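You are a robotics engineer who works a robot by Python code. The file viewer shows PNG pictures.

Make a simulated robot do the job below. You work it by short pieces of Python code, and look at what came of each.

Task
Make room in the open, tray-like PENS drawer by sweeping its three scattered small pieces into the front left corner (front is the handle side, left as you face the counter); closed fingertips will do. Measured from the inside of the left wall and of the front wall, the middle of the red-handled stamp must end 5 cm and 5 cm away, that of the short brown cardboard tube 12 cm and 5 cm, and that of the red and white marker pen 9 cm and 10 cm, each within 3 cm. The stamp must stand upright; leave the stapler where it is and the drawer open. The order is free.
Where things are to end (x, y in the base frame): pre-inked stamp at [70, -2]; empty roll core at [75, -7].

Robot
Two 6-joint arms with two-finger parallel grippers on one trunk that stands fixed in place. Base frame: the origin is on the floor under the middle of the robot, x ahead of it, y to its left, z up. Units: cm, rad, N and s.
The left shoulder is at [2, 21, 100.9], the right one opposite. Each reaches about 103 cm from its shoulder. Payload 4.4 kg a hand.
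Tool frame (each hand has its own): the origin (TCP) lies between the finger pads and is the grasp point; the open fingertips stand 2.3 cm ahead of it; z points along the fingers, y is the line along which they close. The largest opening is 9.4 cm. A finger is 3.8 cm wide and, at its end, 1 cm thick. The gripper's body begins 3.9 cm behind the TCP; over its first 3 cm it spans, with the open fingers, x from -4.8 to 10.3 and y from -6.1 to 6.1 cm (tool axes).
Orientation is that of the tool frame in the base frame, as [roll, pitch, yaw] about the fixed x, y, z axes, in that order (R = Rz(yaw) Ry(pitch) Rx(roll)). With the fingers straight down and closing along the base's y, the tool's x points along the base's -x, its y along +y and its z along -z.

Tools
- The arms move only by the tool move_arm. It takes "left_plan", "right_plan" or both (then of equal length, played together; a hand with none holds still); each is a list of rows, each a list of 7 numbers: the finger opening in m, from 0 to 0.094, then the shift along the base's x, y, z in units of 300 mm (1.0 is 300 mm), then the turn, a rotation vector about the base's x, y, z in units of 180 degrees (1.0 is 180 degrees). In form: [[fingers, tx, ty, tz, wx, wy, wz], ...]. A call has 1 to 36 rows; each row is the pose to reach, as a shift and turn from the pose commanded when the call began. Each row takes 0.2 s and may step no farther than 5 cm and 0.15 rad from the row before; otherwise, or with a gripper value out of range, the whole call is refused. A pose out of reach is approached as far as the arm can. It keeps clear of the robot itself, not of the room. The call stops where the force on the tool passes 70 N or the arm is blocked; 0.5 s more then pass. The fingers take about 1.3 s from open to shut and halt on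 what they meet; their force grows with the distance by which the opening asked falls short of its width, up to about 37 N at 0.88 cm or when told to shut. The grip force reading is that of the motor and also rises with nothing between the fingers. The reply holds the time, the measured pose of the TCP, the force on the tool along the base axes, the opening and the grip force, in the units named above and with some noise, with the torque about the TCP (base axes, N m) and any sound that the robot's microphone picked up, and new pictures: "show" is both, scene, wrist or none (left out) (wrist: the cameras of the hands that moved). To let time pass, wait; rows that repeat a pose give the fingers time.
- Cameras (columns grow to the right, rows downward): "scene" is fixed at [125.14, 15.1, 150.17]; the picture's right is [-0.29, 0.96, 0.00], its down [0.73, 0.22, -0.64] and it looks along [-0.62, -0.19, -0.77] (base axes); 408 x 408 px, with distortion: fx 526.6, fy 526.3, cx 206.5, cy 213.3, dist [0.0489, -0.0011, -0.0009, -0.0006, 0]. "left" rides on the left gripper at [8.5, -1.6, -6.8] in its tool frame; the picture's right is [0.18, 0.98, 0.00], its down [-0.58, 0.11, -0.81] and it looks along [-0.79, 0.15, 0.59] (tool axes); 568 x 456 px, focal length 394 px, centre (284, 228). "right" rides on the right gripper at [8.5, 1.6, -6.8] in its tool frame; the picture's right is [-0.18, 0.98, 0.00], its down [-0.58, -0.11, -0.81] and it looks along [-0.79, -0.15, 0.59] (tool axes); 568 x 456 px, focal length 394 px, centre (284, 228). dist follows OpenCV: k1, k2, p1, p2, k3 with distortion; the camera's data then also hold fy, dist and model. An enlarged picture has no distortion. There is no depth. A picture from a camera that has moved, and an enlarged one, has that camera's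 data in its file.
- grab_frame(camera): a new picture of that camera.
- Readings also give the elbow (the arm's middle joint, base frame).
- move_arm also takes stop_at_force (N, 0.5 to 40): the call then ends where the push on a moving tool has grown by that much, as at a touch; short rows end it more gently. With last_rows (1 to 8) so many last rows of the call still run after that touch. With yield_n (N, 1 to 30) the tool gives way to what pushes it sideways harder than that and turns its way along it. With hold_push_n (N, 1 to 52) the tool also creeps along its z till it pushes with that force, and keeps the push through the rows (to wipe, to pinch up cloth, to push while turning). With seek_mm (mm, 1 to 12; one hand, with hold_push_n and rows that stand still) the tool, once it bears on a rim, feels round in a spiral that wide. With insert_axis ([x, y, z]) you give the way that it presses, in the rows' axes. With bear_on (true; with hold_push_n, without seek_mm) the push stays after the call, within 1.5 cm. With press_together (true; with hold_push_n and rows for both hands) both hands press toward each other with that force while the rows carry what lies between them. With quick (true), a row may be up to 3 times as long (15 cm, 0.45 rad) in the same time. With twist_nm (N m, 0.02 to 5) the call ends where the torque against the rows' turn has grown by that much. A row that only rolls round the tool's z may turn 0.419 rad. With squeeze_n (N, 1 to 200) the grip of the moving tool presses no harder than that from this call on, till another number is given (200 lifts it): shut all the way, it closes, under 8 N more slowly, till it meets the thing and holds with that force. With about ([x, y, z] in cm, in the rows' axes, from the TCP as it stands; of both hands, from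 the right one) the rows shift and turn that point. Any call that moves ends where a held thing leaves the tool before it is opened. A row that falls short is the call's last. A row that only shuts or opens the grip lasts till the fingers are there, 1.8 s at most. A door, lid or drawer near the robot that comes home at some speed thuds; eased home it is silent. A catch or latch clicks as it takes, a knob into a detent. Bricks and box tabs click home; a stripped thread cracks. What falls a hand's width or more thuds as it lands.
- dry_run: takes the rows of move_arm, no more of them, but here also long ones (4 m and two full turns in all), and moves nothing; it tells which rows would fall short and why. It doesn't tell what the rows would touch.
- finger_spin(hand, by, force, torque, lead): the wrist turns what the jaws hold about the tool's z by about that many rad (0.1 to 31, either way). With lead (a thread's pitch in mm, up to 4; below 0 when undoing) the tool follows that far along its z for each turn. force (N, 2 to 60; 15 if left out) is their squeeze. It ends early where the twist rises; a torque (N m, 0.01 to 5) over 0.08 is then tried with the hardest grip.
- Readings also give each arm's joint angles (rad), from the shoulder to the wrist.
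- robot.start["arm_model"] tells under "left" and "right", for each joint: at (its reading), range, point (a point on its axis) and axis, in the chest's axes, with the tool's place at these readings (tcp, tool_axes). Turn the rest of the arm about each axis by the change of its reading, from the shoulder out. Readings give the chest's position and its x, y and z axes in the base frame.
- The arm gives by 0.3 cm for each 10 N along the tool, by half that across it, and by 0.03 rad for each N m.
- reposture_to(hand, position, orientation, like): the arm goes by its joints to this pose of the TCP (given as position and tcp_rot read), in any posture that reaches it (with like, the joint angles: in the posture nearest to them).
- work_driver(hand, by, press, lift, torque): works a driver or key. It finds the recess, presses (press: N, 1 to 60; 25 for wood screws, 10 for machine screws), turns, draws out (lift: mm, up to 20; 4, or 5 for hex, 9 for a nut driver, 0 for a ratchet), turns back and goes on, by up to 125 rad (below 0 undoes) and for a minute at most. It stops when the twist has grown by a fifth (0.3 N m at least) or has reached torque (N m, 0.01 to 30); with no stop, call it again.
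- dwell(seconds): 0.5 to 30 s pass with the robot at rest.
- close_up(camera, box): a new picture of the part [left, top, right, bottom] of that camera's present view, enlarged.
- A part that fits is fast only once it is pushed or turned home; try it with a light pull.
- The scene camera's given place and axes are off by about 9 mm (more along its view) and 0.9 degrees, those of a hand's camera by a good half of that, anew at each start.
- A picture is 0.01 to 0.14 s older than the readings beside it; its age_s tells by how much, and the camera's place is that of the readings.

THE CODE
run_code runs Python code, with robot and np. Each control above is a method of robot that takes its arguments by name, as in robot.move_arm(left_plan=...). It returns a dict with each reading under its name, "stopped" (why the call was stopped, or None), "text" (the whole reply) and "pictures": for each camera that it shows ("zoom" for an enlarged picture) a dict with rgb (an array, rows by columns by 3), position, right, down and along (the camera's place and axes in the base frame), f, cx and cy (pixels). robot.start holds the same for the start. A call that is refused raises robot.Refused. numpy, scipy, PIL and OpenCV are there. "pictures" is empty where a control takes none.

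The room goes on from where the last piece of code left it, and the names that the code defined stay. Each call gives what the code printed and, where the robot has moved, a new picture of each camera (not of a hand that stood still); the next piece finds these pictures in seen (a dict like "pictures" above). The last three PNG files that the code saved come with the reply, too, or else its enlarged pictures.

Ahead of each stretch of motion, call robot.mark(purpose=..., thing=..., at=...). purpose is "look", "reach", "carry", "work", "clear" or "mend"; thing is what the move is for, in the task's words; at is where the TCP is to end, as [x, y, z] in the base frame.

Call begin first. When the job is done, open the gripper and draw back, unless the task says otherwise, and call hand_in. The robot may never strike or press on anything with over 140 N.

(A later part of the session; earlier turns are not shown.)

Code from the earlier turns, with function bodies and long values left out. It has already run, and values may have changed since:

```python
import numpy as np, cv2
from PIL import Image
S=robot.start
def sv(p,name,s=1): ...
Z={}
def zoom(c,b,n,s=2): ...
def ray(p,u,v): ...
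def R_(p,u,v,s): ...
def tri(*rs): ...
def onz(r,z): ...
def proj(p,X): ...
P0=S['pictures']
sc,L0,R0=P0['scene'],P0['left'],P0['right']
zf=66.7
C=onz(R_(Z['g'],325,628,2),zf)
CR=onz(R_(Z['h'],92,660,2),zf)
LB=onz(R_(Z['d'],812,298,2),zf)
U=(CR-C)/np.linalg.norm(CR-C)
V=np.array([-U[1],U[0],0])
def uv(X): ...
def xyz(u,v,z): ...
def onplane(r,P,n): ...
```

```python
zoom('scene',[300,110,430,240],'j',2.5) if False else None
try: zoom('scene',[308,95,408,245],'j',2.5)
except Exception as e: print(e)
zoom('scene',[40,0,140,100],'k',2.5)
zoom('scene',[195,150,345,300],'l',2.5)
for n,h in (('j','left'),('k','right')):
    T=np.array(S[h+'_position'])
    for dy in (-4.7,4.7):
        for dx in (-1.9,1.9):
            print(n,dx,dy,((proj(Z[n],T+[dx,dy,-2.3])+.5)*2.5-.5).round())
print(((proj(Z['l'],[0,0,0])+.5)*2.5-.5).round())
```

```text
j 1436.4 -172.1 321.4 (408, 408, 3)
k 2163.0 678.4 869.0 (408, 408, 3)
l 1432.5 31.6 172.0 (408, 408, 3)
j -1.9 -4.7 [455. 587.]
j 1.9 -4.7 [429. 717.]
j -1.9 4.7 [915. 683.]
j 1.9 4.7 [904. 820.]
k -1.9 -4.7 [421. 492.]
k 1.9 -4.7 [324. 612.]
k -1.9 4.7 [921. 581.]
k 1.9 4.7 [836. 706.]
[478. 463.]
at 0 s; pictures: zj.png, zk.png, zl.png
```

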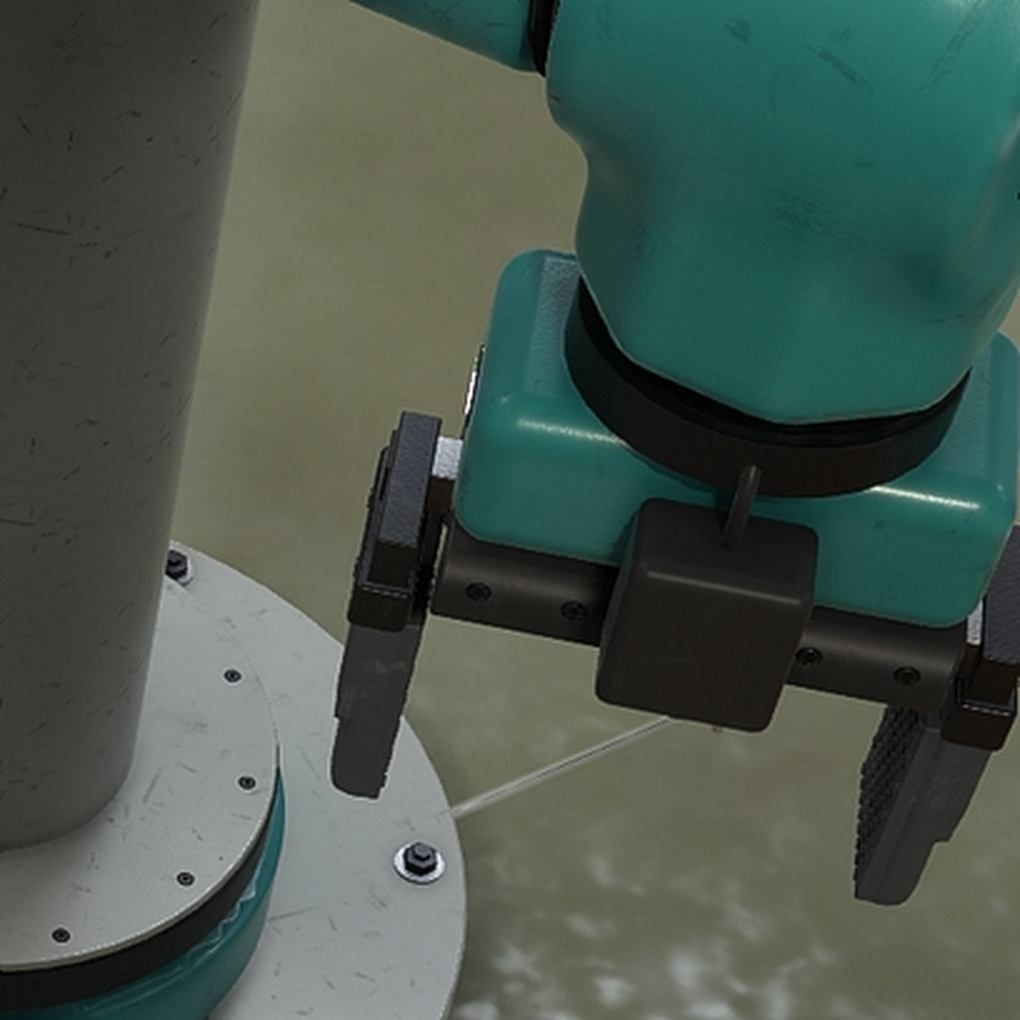

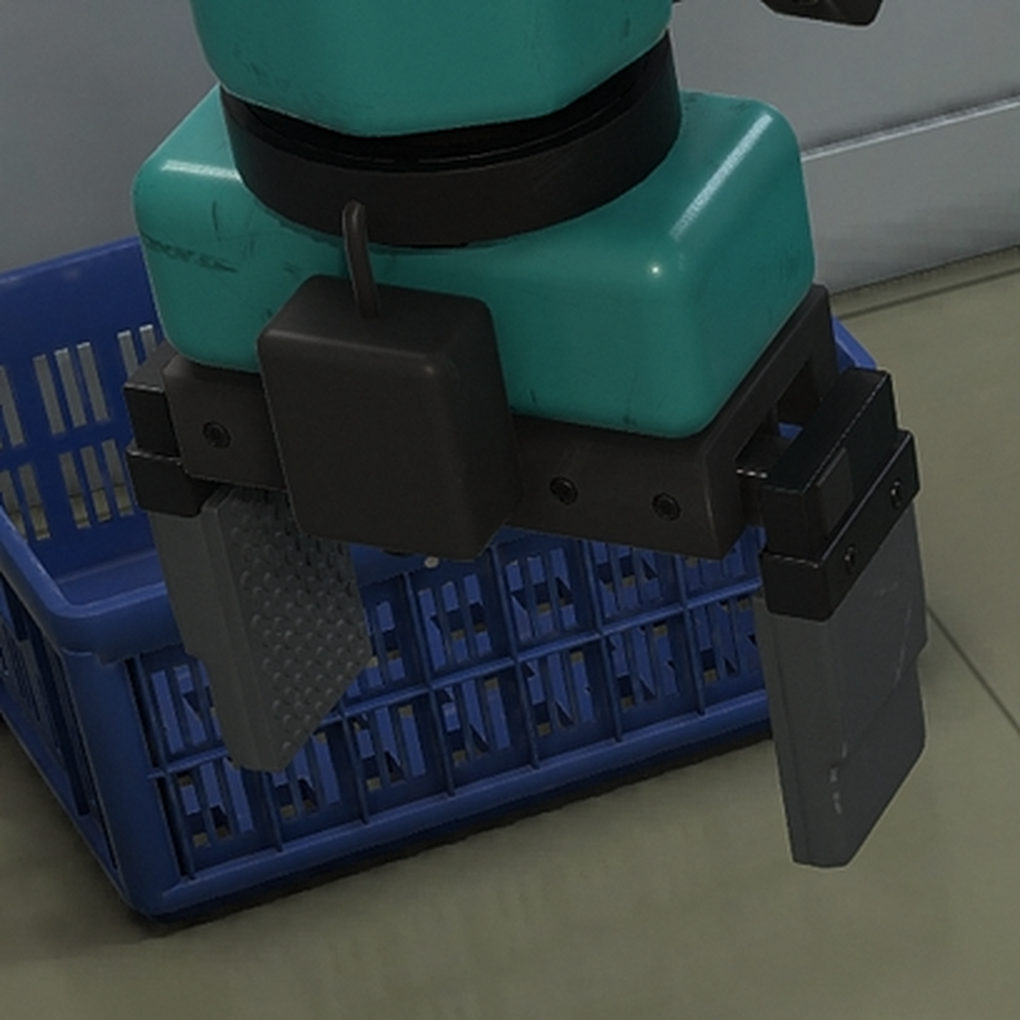

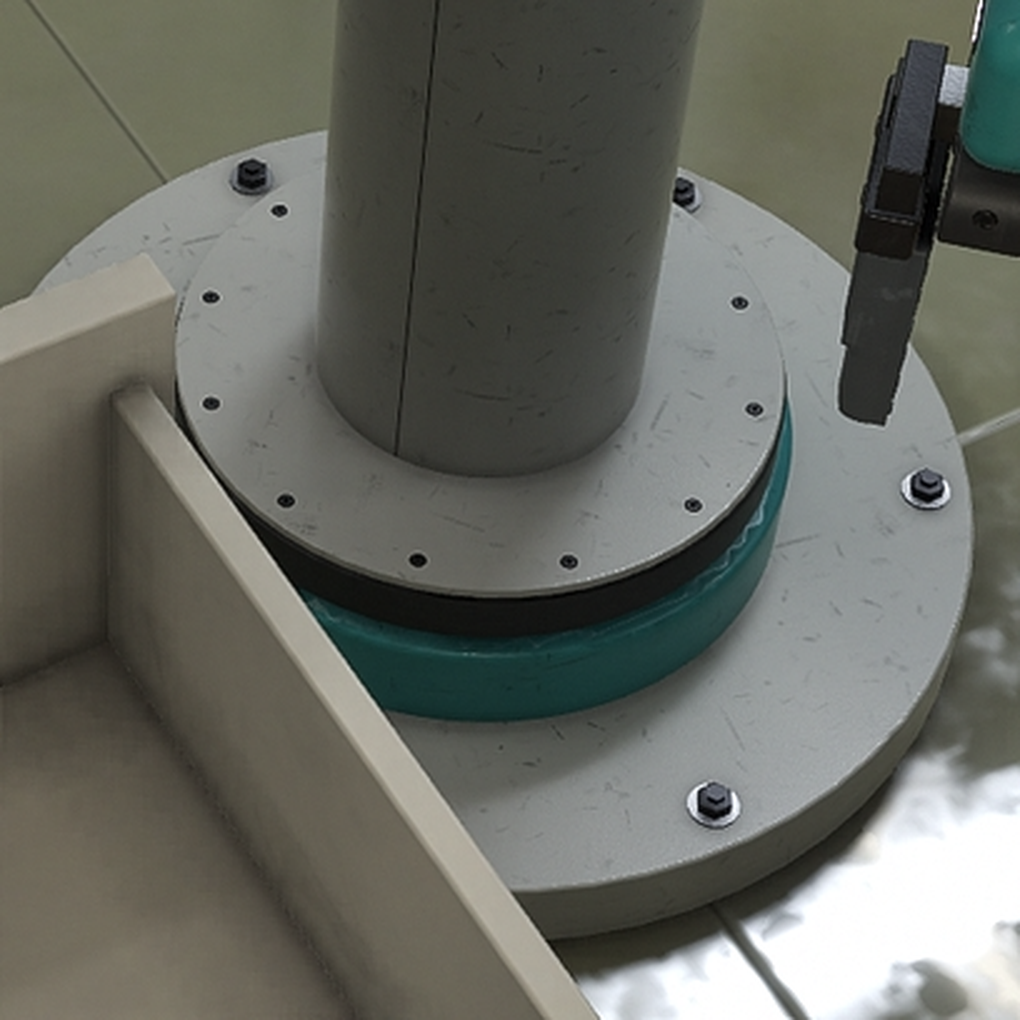

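```python
from scipy.optimize import least_squares
from scipy.spatial.transform import Rotation as Rot
def corr(p,e):
    A=np.array([p['right'],p['down'],p['along']]).T
    q=dict(p); q['position']=p['position']+A@e[:3]
    B=A@Rot.from_rotvec(e[3:]).as_matrix()
    q['right'],q['down'],q['along']=B.T
    return q
def px(u,v,s): return np.array([(u+.5)/s-.5,(v+.5)/s-.5])
G0=dict(cx=63,cy=-2,yaw=-0.8,zf=68,zs=79,zt=82,W=39.5,ov=2.,tf=1.8,ts=1.,vc=32,zc=85,fw=1.9,fl=2.3)
PT0={'penL':[88,0,68],'sFL':[91,5,69],'sFR':[95,1,69],'c1':[100,14,85],'c2':[93,21,85],'stap':[111,-10,68]}
def D(g,u,v,z):
    c,s=np.cos(g['yaw']),np.sin(g['yaw']);return np.array([g['cx']+u*c-v*s,g['cy']+u*s+v*c,z])
OBS=[] # cam, pic, pixel, fn(g)->point or (point,point), sigma(px in the picture)
def ob(cam,p,u,v,s,fn,sig=1.0): OBS.append((cam,p,px(u,v,s),fn,sig))
TL=np.array(S['left_position']);TR=np.array(S['right_position'])
tip=lambda T,a,b:(lambda g:T+[a*g['fw'],b*4.7,-g['fl']])
ob('scene',Z['j'],378,797,2.5,tip(TL,1,-1),2.5);ob('scene',Z['j'],856,897,2.5,tip(TL,1,1),2.5)
ob('scene',Z['k'],282,771,2.5,tip(TR,1,-1),3);ob('scene',Z['k'],374,652,2.5,tip(TR,-1,-1),3);ob('scene',Z['k'],794,862,2.5,tip(TR,1,1),3)
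for a,b,u,v in [(-1,-1,305,272),(1,-1,345,485),(-1,1,1090,390),(1,1,977,560)]: ob('left',L0,u,v,2.5,tip(TL,a,b),4)
for a,b,u,v in [(-1,-1,287,351),(1,-1,409,535),(-1,1,1088,232)]: ob('right',R0,u,v,2.5,tip(TR,a,b),4)
N=lambda n:(lambda g:g[n])
ob('scene',Z['d'],88,338,2,N('penL'),2);ob('left',Z['e'],92,201,2,N('penL'),1.5)
ob('scene',Z['d'],293,485,2,N('sFL'),2);ob('left',Z['e'],345,355,2,N('sFL'),1.5);ob('right',Z['f'],1058,258,2,N('sFL'),2)
ob('scene',Z['d'],50,606,2,N('sFR'),2);ob('left',Z['e'],215,452,2,N('sFR'),1.5)
ob('scene',Z['d'],673,732,2,N('c1'),1.5);ob('left',L0,398,677,2.5,N('c1'),.7)
ob('scene',sc,808,920,2.5,N('c2'),.7);ob('left',L0,579,593,2.5,N('c2'),.7)
ob('right',Z['f'],325,690,2,N('stap'),5);ob('left',Z['e'],35,738,2,N('stap'),4)
ob('scene',Z['g'],325,628,2,lambda g:D(g,0,0,g['zf']),2)
ob('scene',Z['h'],92,660,2,lambda g:D(g,g['W'],0,g['zf']),2)
ob('scene',Z['g'],328,298,2,lambda g:D(g,0,0,g['zs']),2)
ob('scene',Z['g'],372,280,2,lambda g:D(g,-g['ts'],0,g['zs']),2)
ob('scene',Z['g'],413,165,2,lambda g:D(g,-g['ov'],0,g['zt']),2)
ob('scene',Z['g'],376,112,2,lambda g:D(g,-g['ov'],-g['tf'],g['zt']),2)
ob('right',Z['i'],372,806,2,lambda g:D(g,g['W']+g['ov'],0,g['zt']),2)
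ob('right',Z['i'],299,779,2,lambda g:D(g,g['W']+g['ov'],-g['tf'],g['zt']),2)
lineU=lambda v,z:(lambda g:(D(g,0,v(g),g[z]),D(g,30,v(g),g[z])))
lineV=lambda u,z:(lambda g:(D(g,u(g),5,g[z]),D(g,u(g),30,g[z])))
zero=lambda g:0
ob('scene',Z['h'],0,215,2,lineU(zero,'zt'),2);ob('right',Z['i'],1135,325,2,lineU(zero,'zt'),2);ob('right',R0,1419,270,2.5,lineU(zero,'zt'),1)
ob('scene',Z['d'],812,298,2,lineV(zero,'zf'),2)
ob('left',Z['e'],318,0,2,lineV(zero,'zs'),1.5);ob('left',Z['e'],975,655,2,lineV(zero,'zs'),1.5)
ob('scene',Z['g'],686,815,2,lineV(zero,'zs'),2);ob('scene',Z['a'],320,334,1,lineV(zero,'zs'),1.5)
ob('right',Z['i'],950,444,2,lineV(N('W'),'zf'),3);ob('right',Z['f'],345,765,2,lineV(N('W'),'zf'),3)
ob('right',Z['i'],570,683,2,lineV(N('W'),'zs'),2);ob('right',Z['i'],843,786,2,lineV(N('W'),'zs'),2)
ob('scene',Z['d'],0,768,2,lineU(N('vc'),'zc'),3);ob('scene',Z['d'],815,353,2,lineU(N('vc'),'zc'),3)
ob('left',L0,320,610,2.5,lineU(N('vc'),'zc'),2);ob('left',L0,1419,110,2.5,lineU(N('vc'),'zc'),2)
EXTRA=[lambda g:(g['c1'][2]-g['zc']-.03)/.05,lambda g:(g['c2'][2]-g['zc']-.03)/.05,lambda g:(g['fw']-1.9)/.1,lambda g:(g['fl']-2.3)/.1,lambda g:(g['sFL'][2]-g['sFR'][2])/.05]
cams=['scene','left','right']
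def BA(verbose=True):
    global E,G
    gk=list(G0);pk=list(PT0)
    x0=np.r_[np.zeros(18),[G0[k] for k in gk],np.ravel([PT0[k] for k in pk])]
    def un(x):
        E={c:x[6*i:6*i+6] for i,c in enumerate(cams)}
        g=dict(zip(gk,x[18:18+len(gk)]));g.update(zip(pk,x[18+len(gk):].reshape(-1,3)));return E,g
    def res(x,pr=False):
        E,g=un(x);r=[]
        for c in cams:
            s=1 if c=='scene' else .55
            r+=list(E[c]/(s*np.array([.5,.5,.8,.011,.011,.011])))
        for i,(c,p,uvp,fn,sig) in enumerate(OBS):
            q=corr(p,E[c]);X=fn(g)
            if isinstance(X,tuple):
                o,d=ray(q,*uvp);n=np.cross(X[0]-o,X[1]-o);n/=np.linalg.norm(n);e=[(n@d)*q['f']/sig]
            else: e=list((proj(q,X)-uvp)/sig)
            if pr and max(np.abs(e))>1.8: print('  big',i,c,np.round(e,1))
            r+=e
        r+=[f(g) for f in EXTRA]
        return np.array(r)
    s=least_squares(res,x0,x_scale='jac');E,G=un(s.x)
    sd=np.sqrt(np.diag(np.linalg.pinv(s.jac.T@s.jac)));_,gs=un(sd)
    res(s.x,True);print('cost',s.cost)
    if verbose:
        for c in cams:print(c,E[c][:3].round(2),np.degrees(E[c][3:]).round(2))
        for k in G:print(k,np.round(G[k],3),np.round(gs[k],2))
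BA()
print(D(G,5,5,0),D(G,12,5,0),D(G,9,10,0))
```

```text
big 35 right [2.7]
cost 21.474056639356576
scene [ 0.67 -0.68 -0.82] [0.9  0.03 0.69]
left [ 0.29 -0.57 -0.7 ] [ 0.14 -0.23 -0.13]
right [ 0.19 -0.05 -0.4 ] [ 0.58  0.42 -0.02]
cx 63.011 0.09
cy -2.046 0.08
yaw -0.81 0.0
zf 67.655 0.2
zs 78.625 0.16
zt 81.44 0.14
W 39.966 0.14
ov 2.087 0.08
tf 1.75 0.09
ts 1.101 0.1
vc 32.744 0.11
zc 84.683 0.16
fw 1.854 0.05
fl 2.295 0.09
penL [87.294 -0.219 68.517] [0.13 0.12 0.24]
sFL [89.88   5.379 69.547] [0.13 0.11 0.21]
sFR [93.841  1.155 69.527] [0.14 0.12 0.22]
c1 [98.804 14.778 84.707] [0.14 0.1  0.16]
c2 [91.432 21.537 84.726] [0.14 0.09 0.16]
stap [109.16   -9.207  68.086] [0.52 0.28 0.44]
[70.07937244 -2.22333637  0.        ] [74.90359303 -7.29550511  0.        ] [76.45904759 -1.67584666  0.        ]
at 0 s; pictures: none, as the robot has not moved
```

```python
def setframe():
    global C,U,V,zf
    zf=G['zf'];C=D(G,0,0,zf);U=D(G,1,0,zf)-C;V=D(G,0,1,zf)-C
setframe()
def uv(X): X=np.array(X,float);return np.array([(X-C)@U,(X-C)@V,X[2]-zf]).round(2)
def xyz(u,v,h): return C+u*U+v*V+np.array([0,0,h])
def RC(c,p,u,v,s): return R_(corr(p,E[c]),u,v,s)
def onh(r,h): return uv(onz(r,zf+h))
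np.set_printoptions(suppress=True)
print('pen',uv(G['penL']),onh(RC('scene',Z['b'],33,328,1),.9))
print('pen dia',onh(RC('scene',Z['d'],75,302,2),.9),onh(RC('scene',Z['d'],104,372,2),.9))
print('stamp',uv(G['sFL']),uv(G['sFR']),onh(RC('left',Z['e'],447,420,2),1.9),onh(RC('right',Z['f'],1116,302,2),1.9),onh(RC('right',Z['f'],1028,211,2),0))
print('knob',uv(tri(RC('scene',Z['d'],199,515,2),RC('left',Z['e'],260,548,2))[0]),[onh(RC('scene',Z['d'],199,490,2),h) for h in (6.5,7,7.5,8)],onh(RC('scene',Z['d'],129,515,2),6),onh(RC('scene',Z['d'],270,515,2),6))
print('tube',onh(RC('scene',Z['d'],667,281,2),0),[onh(RC('scene',Z['d'],680,184,2),h) for h in (4,4.5,5)],onh(RC('scene',Z['d'],620,184,2),4.5),onh(RC('scene',Z['d'],741,184,2),4.5))
print('stapler',uv(G['stap']),onh(RC('left',Z['e'],225,595,2),0))
print('back wall',onh(RC('left',Z['e'],530,865,2),0),onh(RC('left',Z['e'],960,655,2),0),'cab',onh(RC('left',Z['e'],1045,630,2),11))
print('counter lower edge',[uv(onplane(RC('left',L0,*a,2.5),xyz(0,G['vc'],0),V)) for a in [(335,553),(1419,42)]])
# hand shape, right hand (scene zk); tool x = -base x
def tool(X,T): d=X-T;return np.array([-d[0],d[1],-d[2]]).round(2)
ex=np.array([1.,0,0]);ey=np.array([0,1.,0]);ez=np.array([0,0,1.])
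print('rail bottom near corner (z=-3.9)',tool(onplane(RC('scene',Z['k'],722,559,2.5),TR+[0,0,3.9],ez),TR), tool(onplane(RC('scene',Z['k'],183,475,2.5),TR+[0,0,3.9],ez),TR))
print('rail in own cam',[tool(onplane(RC('right',R0,*a,2.5),TR+[0,0,3.9],ez),TR) for a in [(60,798),(1305,700)]])
print('box bottom corners x=-4.8',[tool(onplane(RC('scene',Z['k'],*a,2.5),TR+[4.8,0,0],ex),TR) for a in [(300,535),(482,560),(260,335),(450,365)]])
print('teal',[tool(onplane(RC('scene',Z['k'],*a,2.5),TR+[3,0,0],ex),TR) for a in [(170,355),(695,440),(135,180),(675,255)]])
print('finger holder',[tool(onplane(RC('scene',Z['k'],*a,2.5),TR+[0,6.1,0],ey),TR) for a in [(830,620),(918,490),(825,565),(820,495),(890,372)]])
print('finger outer',[tool(onplane(RC('scene',Z['k'],*a,2.5),TR+[1.85,0,0],ex),TR) for a in [(848,866),(835,780),(825,625),(765,610)]])
print('cam',((proj(corr(Z['k'],E['scene']),TR+[-8.5,1.6,6.8])+.5)*2.5).round())
```

```text
pen [15.41 18.86  0.86] [28.76 18.58  0.9 ]
pen dia [15.29 17.96  0.9 ] [15.45 19.81  0.9 ]
stamp [13.14 24.59  1.89] [18.93 24.55  1.87] [12.58 27.31  1.9 ] [13.12 27.44  1.9 ] [13.34 25.1  -0.  ]
knob [16.07 25.86  6.28] [array([15.81, 25.59,  6.5 ]), array([15.9, 25.8,  7. ]), array([15.99, 26.  ,  7.5 ]), array([16.08, 26.2 ,  8.  ])] [17.25 25.2   6.  ] [14.66 26.55  6.  ]
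tube [ 2.72 23.41 -0.  ] [array([ 2.52, 23.12,  4.  ]), array([ 2.7 , 23.34,  4.5 ]), array([ 2.86, 23.55,  5.  ])] [ 3.89 22.71  4.5 ] [ 1.49 23.96  4.5 ]
stapler [36.99 28.5   0.43] [25.65 28.37 -0.  ]
back wall [28.71 42.95 -0.  ] [ 7.67 43.06 -0.  ] cab [-1.78 35.34 11.  ]
counter lower edge [array([11.45, 32.74, 14.26]), array([-24.18,  32.74,  14.93])]
rail bottom near corner (z=-3.9) [-2.55  4.72 -3.9 ] [-2.64 -4.74 -3.9 ]
rail in own cam [array([ 2.61, -4.49, -3.9 ]), array([ 2.47,  4.68, -3.9 ])]
box bottom corners x=-4.8 [array([-4.8 , -1.43, -4.66]), array([-4.8 ,  1.73, -4.75]), array([-4.8 , -1.33, -8.15]), array([-4.8 ,  1.85, -8.14])]
teal [array([-3.  , -4.2 , -6.34]), array([-3.  ,  4.83, -6.3 ]), array([-3.  , -4.07, -9.34]), array([-3.  ,  5.  , -9.45])]
finger holder [array([-1.83,  6.1 , -2.57]), array([ 2.05,  6.1 , -2.63]), array([-1.72,  6.1 , -3.52]), array([-1.54,  6.1 , -4.67]), array([ 1.58,  6.1 , -5.06])]
finger outer [array([-1.85,  5.77,  2.24]), array([-1.85,  5.77,  0.53]), array([-1.85,  6.01, -2.47]), array([-1.85,  4.97, -2.57])]
cam [783.  32.]
at 0 s; pictures: none, as the robot has not moved
```

```python
zoom('scene',[0,0,200,60],'m',2.5)
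zoom('scene',[348,0,408,240],'n',2.5)
zoom('scene',[0,348,408,408],'o',2.5)
```

```text
m 1087.9 421.1 439.1 (408, 408, 3)
n 904.5 42.7 362.1 (408, 408, 3)
o 531.8 206.2 193.2 (408, 408, 3)
at 0 s; pictures: zm.png, zn.png, zo.png
```

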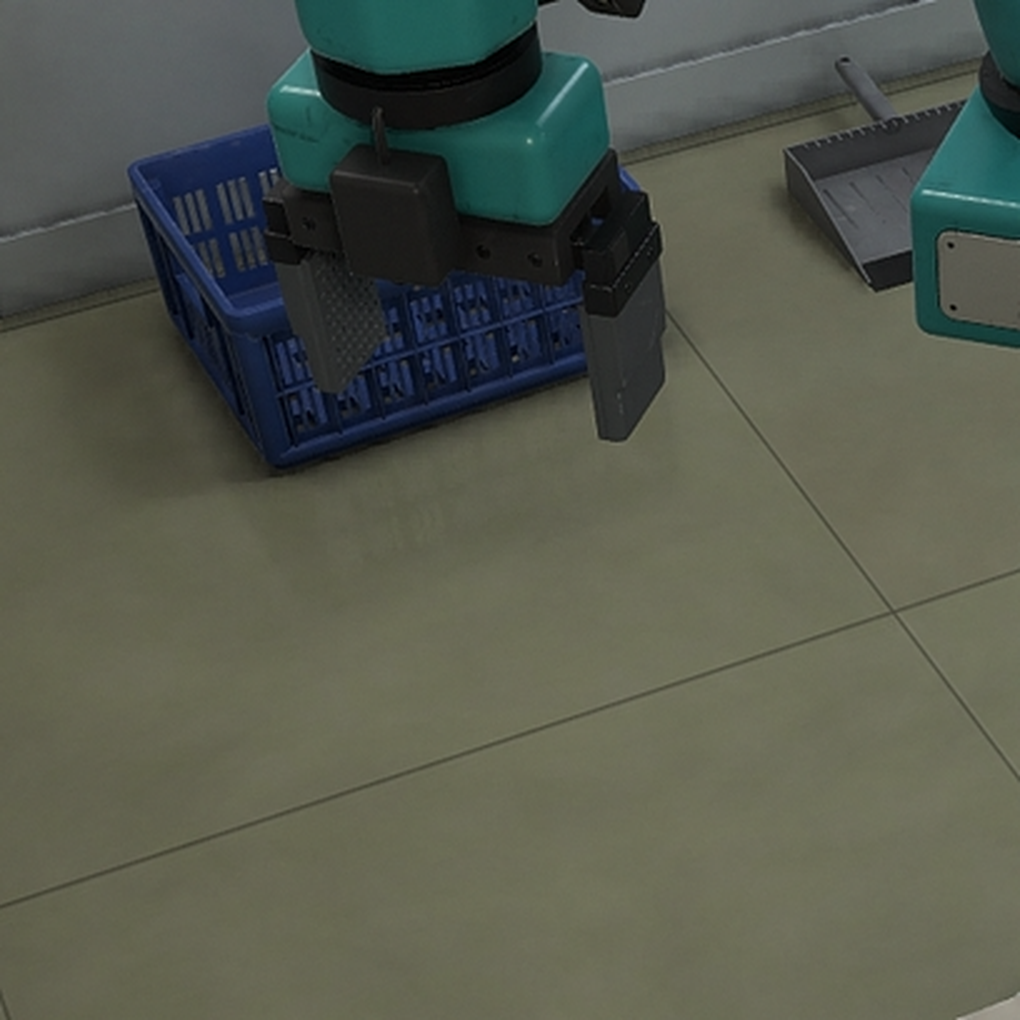

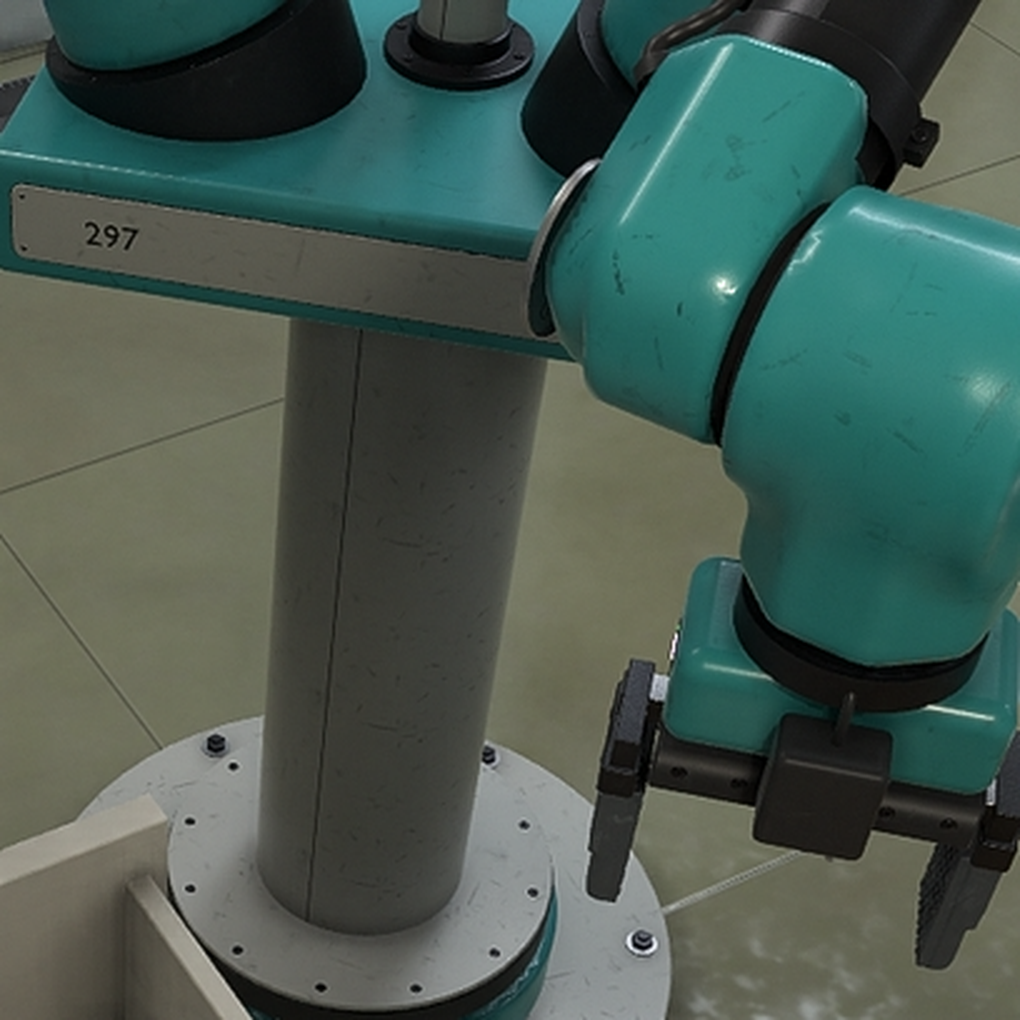

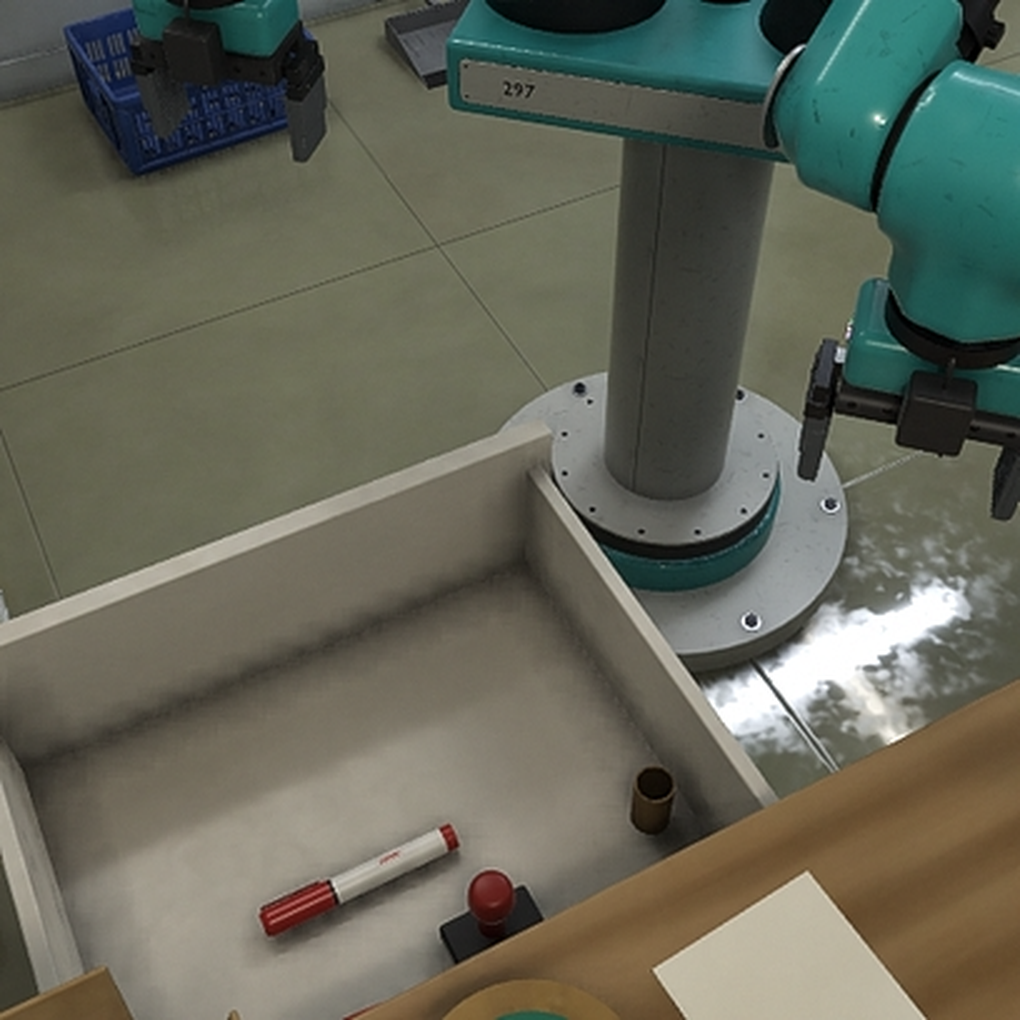

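```python
AM=S['arm_model'];CH=np.array(S['chest position'])
def rv(a,t):
    K=np.array([[0,-a[2],a[1]],[a[2],0,-a[0]],[-a[1],a[0],0]]);return np.eye(3)+np.sin(t)*K+(1-np.cos(t))*K@K
JI=[0,1,3,4,5,6]
ARM={h:dict(at=np.array(AM[h]['at'])[JI],P=np.array(AM[h]['point'])[JI]+CH,A=np.array([np.array(AM[h]['axis'][i])/np.linalg.norm(AM[h]['axis'][i]) for i in JI]),rg=np.array(AM[h]['range'])[JI],tcp=np.array(AM[h]['tcp'])+CH,R=Rot.from_matrix(np.array(AM[h]['tool_axes']).T).as_matrix()) for h in AM}
def fk(h,q):
    m=ARM[h];R=np.eye(3);t=np.zeros(3);Ts=[]
    for i in range(6):
        r=rv(m['A'][i],q[i]-m['at'][i]);t=t+R@(m['P'][i]-r@m['P'][i]);R=R@r;Ts.append((R,t))
    return R@m['tcp']+t,R@m['R'],Ts
def ik(h,p,R,q0=None,n=60):
    m=ARM[h];q=np.array(m['at'] if q0 is None else q0,float)
    for k in range(n):
        P,Q,Ts=fk(h,q);e=np.r_[p-P,20*Rot.from_matrix(R@Q.T).as_rotvec()]
        if np.linalg.norm(e)<.005:break
        J=np.array([np.r_[np.cross(T[0]@m['A'][i],P-(T[0]@m['P'][i]+T[1])),20*T[0]@m['A'][i]] for i,T in enumerate(Ts)]).T
        dq=np.linalg.solve(J.T@J+.05*np.eye(6),J.T@e);q=q+dq*min(1,.3/np.abs(dq).max())
    return q,np.linalg.norm(e)
for e in (0.035,.2,.3,.4,.5,.6,.7,.8):
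    q=ARM['left']['at'].copy();q[2]=e;P,Q,Ts=fk('left',q);print(e,np.linalg.norm(P-17.7*Q[:,2]-ARM['left']['P'][1]).round(2))
def circ(c,a,r,n=24):
    a=np.array(a,float);a/=np.linalg.norm(a);b=np.cross(a,[.3,.5,.81]);b/=np.linalg.norm(b);d=np.cross(a,b)
    t=np.linspace(0,2*np.pi,n,endpoint=False);return c+r*(np.outer(np.cos(t),b)+np.outer(np.sin(t),d))
def draw(p,cam,polys,name,s=2.5):
    im=np.array(Image.fromarray(p['rgb']).resize((int(p['rgb'].shape[1]*s),int(p['rgb'].shape[0]*s)),Image.LANCZOS));q=corr(p,E[cam])
    for P,col in polys:
        P=[X for X in P if (X-q['position'])@q['along']>1]
        if len(P)<2: continue
        pts=np.array([(proj(q,X)+.5)*s-.5 for X in P]).round().astype(np.int32);cv2.polylines(im,[pts],True,col,1,cv2.LINE_AA)
    Image.fromarray(im).save(name)
m=ARM['left'];Wc=m['P'][4];a5=m['A'][4];a4=m['A'][3]
pl=[(circ(Wc+a5*d,a5,r),(255,0,0)) for d,r in [(-9,3),(-4,4),(4,4)]]+[(circ(Wc+a4*d,a4,4),(255,255,0)) for d in (10,15,20)]+[(circ(Wc-ez*d,ez,3.6),(0,0,255)) for d in (7,8)]
draw(Z['n'],'scene',pl,'ov.png')
zoom('scene',[110,396,290,408],'p',2.5)
zoom('scene',[80,0,170,12],'q',2)
```

```text
0.035 84.27
0.2 84.8
0.3 84.84
0.4 84.68
0.5 84.31
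0.6 83.73
0.7 82.94
0.8 81.96
p 1201.6 218.4 -77.2 (408, 408, 3)
q 2415.5 573.6 975.1 (408, 408, 3)
at 0 s; pictures: ov.png, zp.png, zq.png
```

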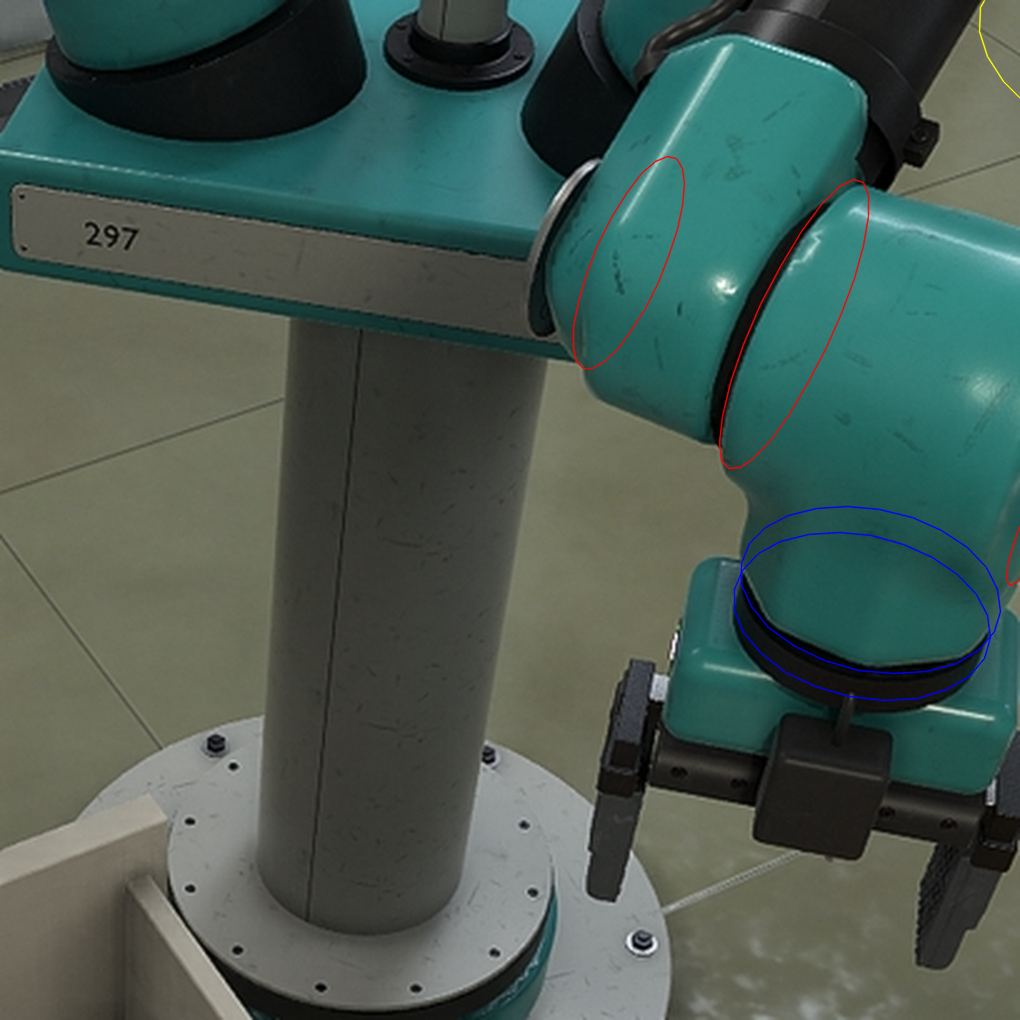

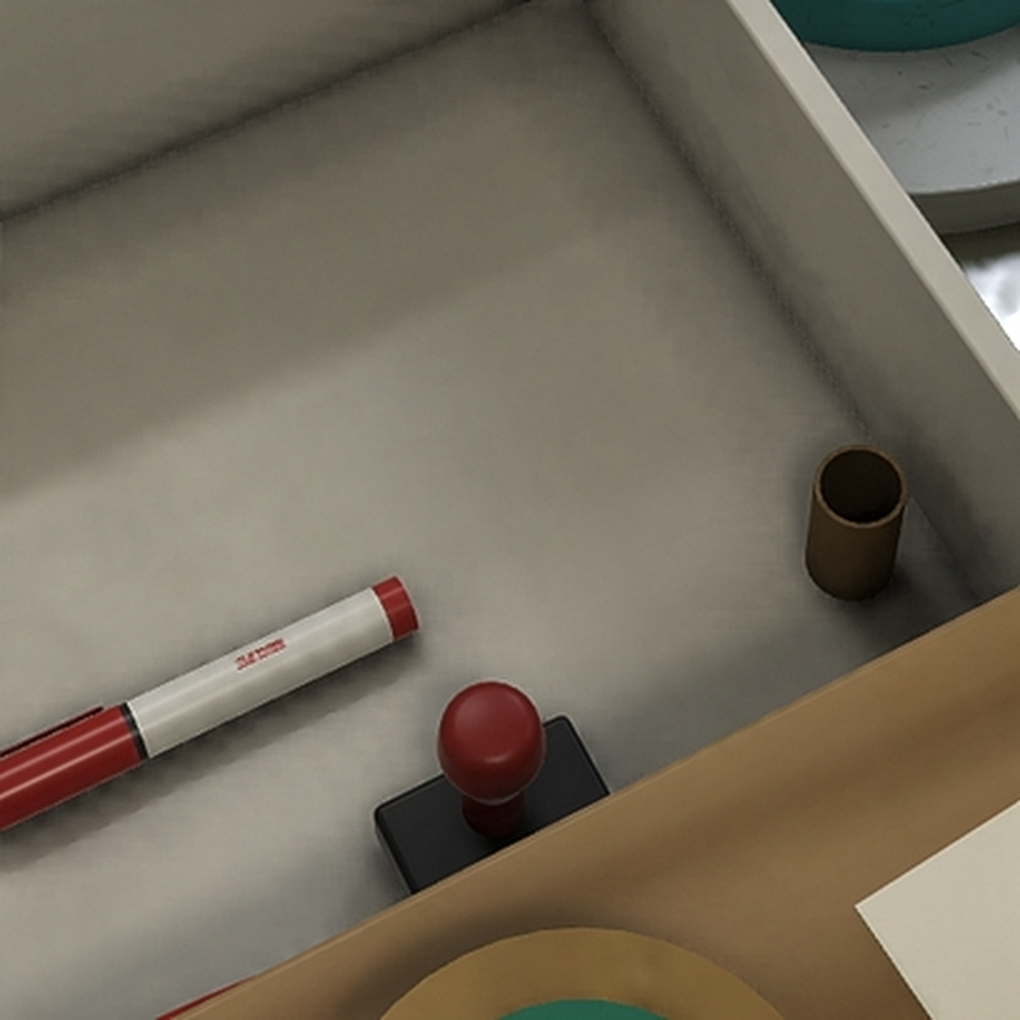

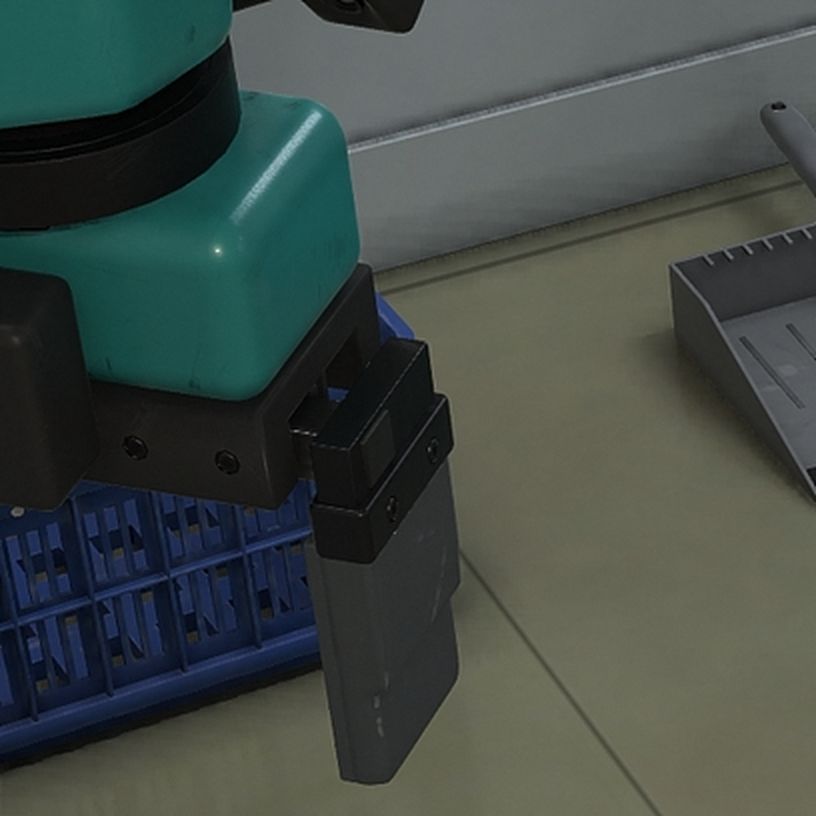

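```python
BD=np.array([U,V,ez]).T  # drawer->base
def boxpts(lo,hi,d=.6):
    ax=[np.linspace(a,b,max(2,int(np.ceil((b-a)/d))+1)) for a,b in zip(lo,hi)]
    g=np.stack(np.meshgrid(*ax,indexing='ij'),-1).reshape(-1,3)
    return g[((np.abs(g-lo)<1e-9)|(np.abs(g-hi)<1e-9)).any(1)]
def cyl(a,b,r,d=1.,caps=True):
    a=np.array(a,float);b=np.array(b,float);n=max(2,int(np.linalg.norm(b-a)/d)+1)
    P=[circ(a+(b-a)*t,b-a,r,24) for t in np.linspace(0,1,n)]
    if caps:P+=[circ(c,b-a,r*k,16) for c in (a,b) for k in (.33,.66)]
    return np.vstack(P)
FING=np.vstack([boxpts([-1.9,0,.5],[1.9,1.05,2.3],.4),boxpts([-1.9,0,-2.5],[1.9,1.3,.5]),boxpts([-2,0,-3.9],[2,1.4,-2.5])])
def fingers(w): return [(FING+[0,w/2,0])*[1,s,1] for s in (1,-1)]
def body(h):
    s=-1 if h=='left' else 1
    return {'rail':boxpts([-2.65,-4.8,-6],[2.65,4.8,-3.9]),'teal':boxpts([-3.2,-4.9,-9.7],[3.2,4.9,-6],.8),'box':boxpts([-4.8,-1.8,-8.5],[-2.6,1.8,-4.4]),
            'cam':np.vstack([boxpts([6.6,s*1.6-2.3,-10],[10.4,s*1.6+2.3,-5.3],.8),boxpts([3,s*1-1.8,-11],[8,s*1+1.8,-8.5],.9)]),'neck':cyl([0,0,-9.7],[0,0,-17.7],3.9)}
BODY={h:body(h) for h in ARM}
LINK={}
for h,m in ARM.items():
    Wc=m['P'][4];a5=m['A'][4];a4=m['A'][3];P4=m['P'][3];Q=P4+a4*((Wc-P4)@a4);o=(Q-Wc)/np.linalg.norm(Q-Wc);b=(P4-Q)/np.linalg.norm(P4-Q)
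    LINK[h]={'w5':(4,cyl(Wc-4.6*o,Wc+4*o,4.2)),'w4':(3,cyl(Wc+4*o,Wc+11.3*o,4.0)),'fore':(3,cyl(Q,Q+b*34,4.3,1.2))}
def sdbox(P,lo,hi):
    c=(np.array(lo)+hi)/2;q=np.abs(P-c)-(np.array(hi)-lo)/2
    return np.linalg.norm(np.maximum(q,0),axis=1)+np.minimum(q.max(1),0)
def sdcyl(P,c,r,h0,h1,rd=0):
    q=np.stack([np.linalg.norm(P[:,:2]-c[:2],axis=1)-r+rd,np.abs(P[:,2]-(h0+h1)/2)-(h1-h0)/2+rd],1)
    return np.linalg.norm(np.maximum(q,0),axis=1)+np.minimum(q.max(1),0)-rd
def loc(P,o):
    a=np.radians(o[2]);c,s=np.cos(a),np.sin(a);d=P[:,:2]-o[:2];return np.c_[d@[c,s],d@[-s,c],P[:,2]]
ENV={'Lwall':([-1.2,0,-1],[0,44,11.05]),'Rwall':([40,0,-1],[41.2,44,11.05]),'front':([-2.1,-1.8,-2],[42.1,0,13.85]),'counter':([-90,32.6,14.1],[60,90,17.1]),'cabL':([-90,35,-60],[-1.2,90,15]),'cabT':([-2,35,11.5],[44,90,15]),'stuff':([8,35,17],[50,70,32]),'stapler':([22,28,0],[37.5,32.5,6])}
OBJ={'tube':np.array([2.7,23.4,0]),'stamp':np.array([16.03,26.0,0]),'pen':np.array([22.1,18.72,-1.2])}
def sdobj(n,o,P):
    if n=='tube':return sdcyl(P,o,1.36,0,4.6)
    L=loc(P,o)
    if n=='stamp':return np.minimum.reduce([sdbox(L,[-3.05,-1.6,0],[3.05,1.6,1.95]),sdcyl(P,o,.9,0,5),sdcyl(P,o,1.48,4.3,7.55,1.0)])
    return sdcyl(np.c_[L[:,1],L[:,2]-.93,L[:,0]],np.zeros(2),.97,-6.75,6.75)
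def parts(h,p,R,w,Ts=None):
    F=fingers(w);d={'f+':F[0],'f-':F[1],**BODY[h]};d={k:P@R.T+p for k,P in d.items()}
    if Ts is not None:
        for k,(i,P) in LINK[h].items(): d[k]=((P@Ts[i][0].T+Ts[i][1])-C)@BD
    return d
def check(h,p,R,w,objs,q0=None,skip=(),useik=True):
    # p,R in the drawer frame
    q=None;err=0;Ts=None
    if useik: q,err=ik(h,C+BD@p,BD@R,q0);Ts=fk(h,q)[2]
    d=parts(h,p,R,w,Ts);names=list(d);P=np.vstack([d[k] for k in names]);ix=np.r_[0,np.cumsum([len(d[k]) for k in names])][:-1];out=[]
    for e,b in ENV.items():
        out+=[(round(float(x),2),k,e) for k,x in zip(names,np.minimum.reduceat(sdbox(P,*b),ix))]
    out+=[(round(float(x),2),k,'floor') for k,x in zip(names,np.minimum.reduceat(P[:,2],ix)) if k[0:2] not in('f+','f-')]
    for e,o in objs.items():
        out+=[(round(float(x),2),k,e) for k,x in zip(names,np.minimum.reduceat(sdobj(e,o,P),ix)) if not(e in skip and k in('f+','f-'))]
    return q,err,sorted(out)
def orient(az,face,side,back):
    # az: azimuth (deg, drawer frame) of the push; face: tool axis that points along the push; side>0: fingers point to the left of the push; back>0: body leans back
    a=np.radians(az);n=np.array([np.cos(a),np.sin(a),0]);t=np.cross(ez,n);z=-ez
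    s=1 if face[0]=='+' else -1
    if face[1]=='x': x=s*n;y=np.cross(z,x)
    else: y=s*n;x=np.cross(y,z)
    R=np.array([x,y,z]).T
    return rv(t,-np.radians(back))@rv(n,np.radians(side))@R,n,t
def pushpose(cp,az,face,side,back,w=0,inner=False,hh=.4,ds=0,hc=1.9):
    # cp: contact point on the object (u,v)
    R,n,t=orient(az,face,side,back);F=fingers(w);A=np.vstack(F)@R.T
    P=(F[1] if face[0]=='+' else F[0])@R.T if inner else A
    z=hh-A[:,2].min();Q=P[P[:,2]+z<=hc]
    mx=(Q@n).max();Q=Q[Q@n>mx-.35];mid=((Q@t).max()+(Q@t).min())/2
    return np.r_[cp[:2],z]-n*mx-t*(mid-ds),R
import time,itertools
def nv(az): return np.array([np.cos(np.radians(az)),np.sin(np.radians(az))])
t0=time.time();res=[]
for az,face,side,back,ds in itertools.product((-100,-90,-80),('+y','-y'),(-10,-15,-20,-25),(0,-8,-15),(0,.9)):
    p,R=pushpose(OBJ['tube'][:2]-1.7*nv(az),az,face,side,back,ds=ds,hc=4.5)
    if R[0,0]<0: continue
    q,err,o=check('left',p,R,0,{'tube':OBJ['tube']},q0=[-.2,1.4,.6,-.4,1.2,2.6],skip=['tube'])
    if err<.6:res.append((o[0],az,face,side,back,ds,q.round(2),round(err,2)))
for r in sorted(res,key=lambda r:-r[0][0])[:20]:print(r)
print(time.time()-t0)
```

```text
((0.41, 'box', 'Lwall'), -100, '+y', -20, -15, 0.9, array([-0.17,  1.67,  0.39, -0.8 ,  1.33,  2.67]), np.float64(0.05))
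((-0.08, 'box', 'Lwall'), -100, '+y', -15, -15, 0.9, array([-0.16,  1.54,  0.66, -0.8 ,  1.15,  2.76]), np.float64(0.0))
((-0.16, 'box', 'Lwall'), -90, '+y', -15, -15, 0.9, array([-0.16,  1.61,  0.5 , -0.75,  1.27,  2.84]), np.float64(0.0))
((-0.31, 'box', 'Lwall'), -100, '+y', -10, -8, 0.9, array([-0.15,  1.57,  0.54, -0.62,  1.18,  2.6 ]), np.float64(0.0))
((-0.32, 'box', 'Lwall'), -100, '+y', -25, -15, 0, array([-0.16,  1.61,  0.55, -0.85,  1.34,  2.75]), np.float64(0.43))
((-0.43, 'box', 'Lwall'), -100, '+y', -10, -15, 0.9, array([-0.15,  1.48,  0.78, -0.79,  1.01,  2.79]), np.float64(0.0))
((-0.48, 'box', 'Lwall'), -100, '+y', -20, -15, 0, array([-0.16,  1.59,  0.57, -0.82,  1.26,  2.74]), np.float64(0.0))
((-0.48, 'box', 'Lwall'), -90, '+y', -10, -8, 0.9, array([-0.14,  1.61,  0.44, -0.59,  1.27,  2.72]), np.float64(0.0))
((-0.52, 'box', 'Lwall'), -90, '+y', -15, -8, 0, array([-0.14,  1.58,  0.52, -0.63,  1.3 ,  2.76]), np.float64(0.27))
((-0.54, 'box', 'Lwall'), -90, '+y', -10, -15, 0.9, array([-0.15,  1.51,  0.7 , -0.76,  1.1 ,  2.91]), np.float64(0.0))
((-0.55, 'box', 'Lwall'), -90, '+y', -20, -15, 0, array([-0.16,  1.64,  0.44, -0.77,  1.37,  2.83]), np.float64(0.33))
((-0.56, 'box', 'Lwall'), -90, '+y', -10, -8, 0, array([-0.13,  1.54,  0.6 , -0.61,  1.19,  2.77]), np.float64(0.0))
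((-0.57, 'box', 'Lwall'), -80, '+y', -10, -8, 0.9, array([-0.14,  1.72,  0.18, -0.56,  1.42,  2.8 ]), np.float64(0.1))
((-0.59, 'box', 'Lwall'), -100, '+y', -15, -8, 0, array([-0.15,  1.61,  0.45, -0.66,  1.29,  2.59]), np.float64(0.0))
((-0.59, 'box', 'Lwall'), -90, '+y', -10, -15, 0, array([-0.14,  1.48,  0.79, -0.78,  1.06,  2.94]), np.float64(0.0))
((-0.59, 'box', 'Lwall'), -80, '+y', -10, -15, 0, array([-0.14,  1.5 ,  0.73, -0.74,  1.13,  3.07]), np.float64(0.0))
((-0.59, 'box', 'Lwall'), -80, '+y', -10, -15, 0.9, array([-0.15,  1.55,  0.62, -0.72,  1.18,  3.03]), np.float64(0.0))
((-0.6, 'box', 'Lwall'), -100, '+y', -10, -8, 0, array([-0.14,  1.52,  0.65, -0.64,  1.13,  2.63]), np.float64(0.0))
((-0.6, 'box', 'Lwall'), -100, '+y', -10, -15, 0, array([-0.14,  1.45,  0.84, -0.81,  0.99,  2.81]), np.float64(0.0))
((-0.6, 'box', 'Lwall'), -100, '+y', -15, -15, 0, array([-0.15,  1.51,  0.74, -0.82,  1.11,  2.79]), np.float64(0.0))
1.195725679397583
at 0 s; pictures: none, as the robot has not moved
```

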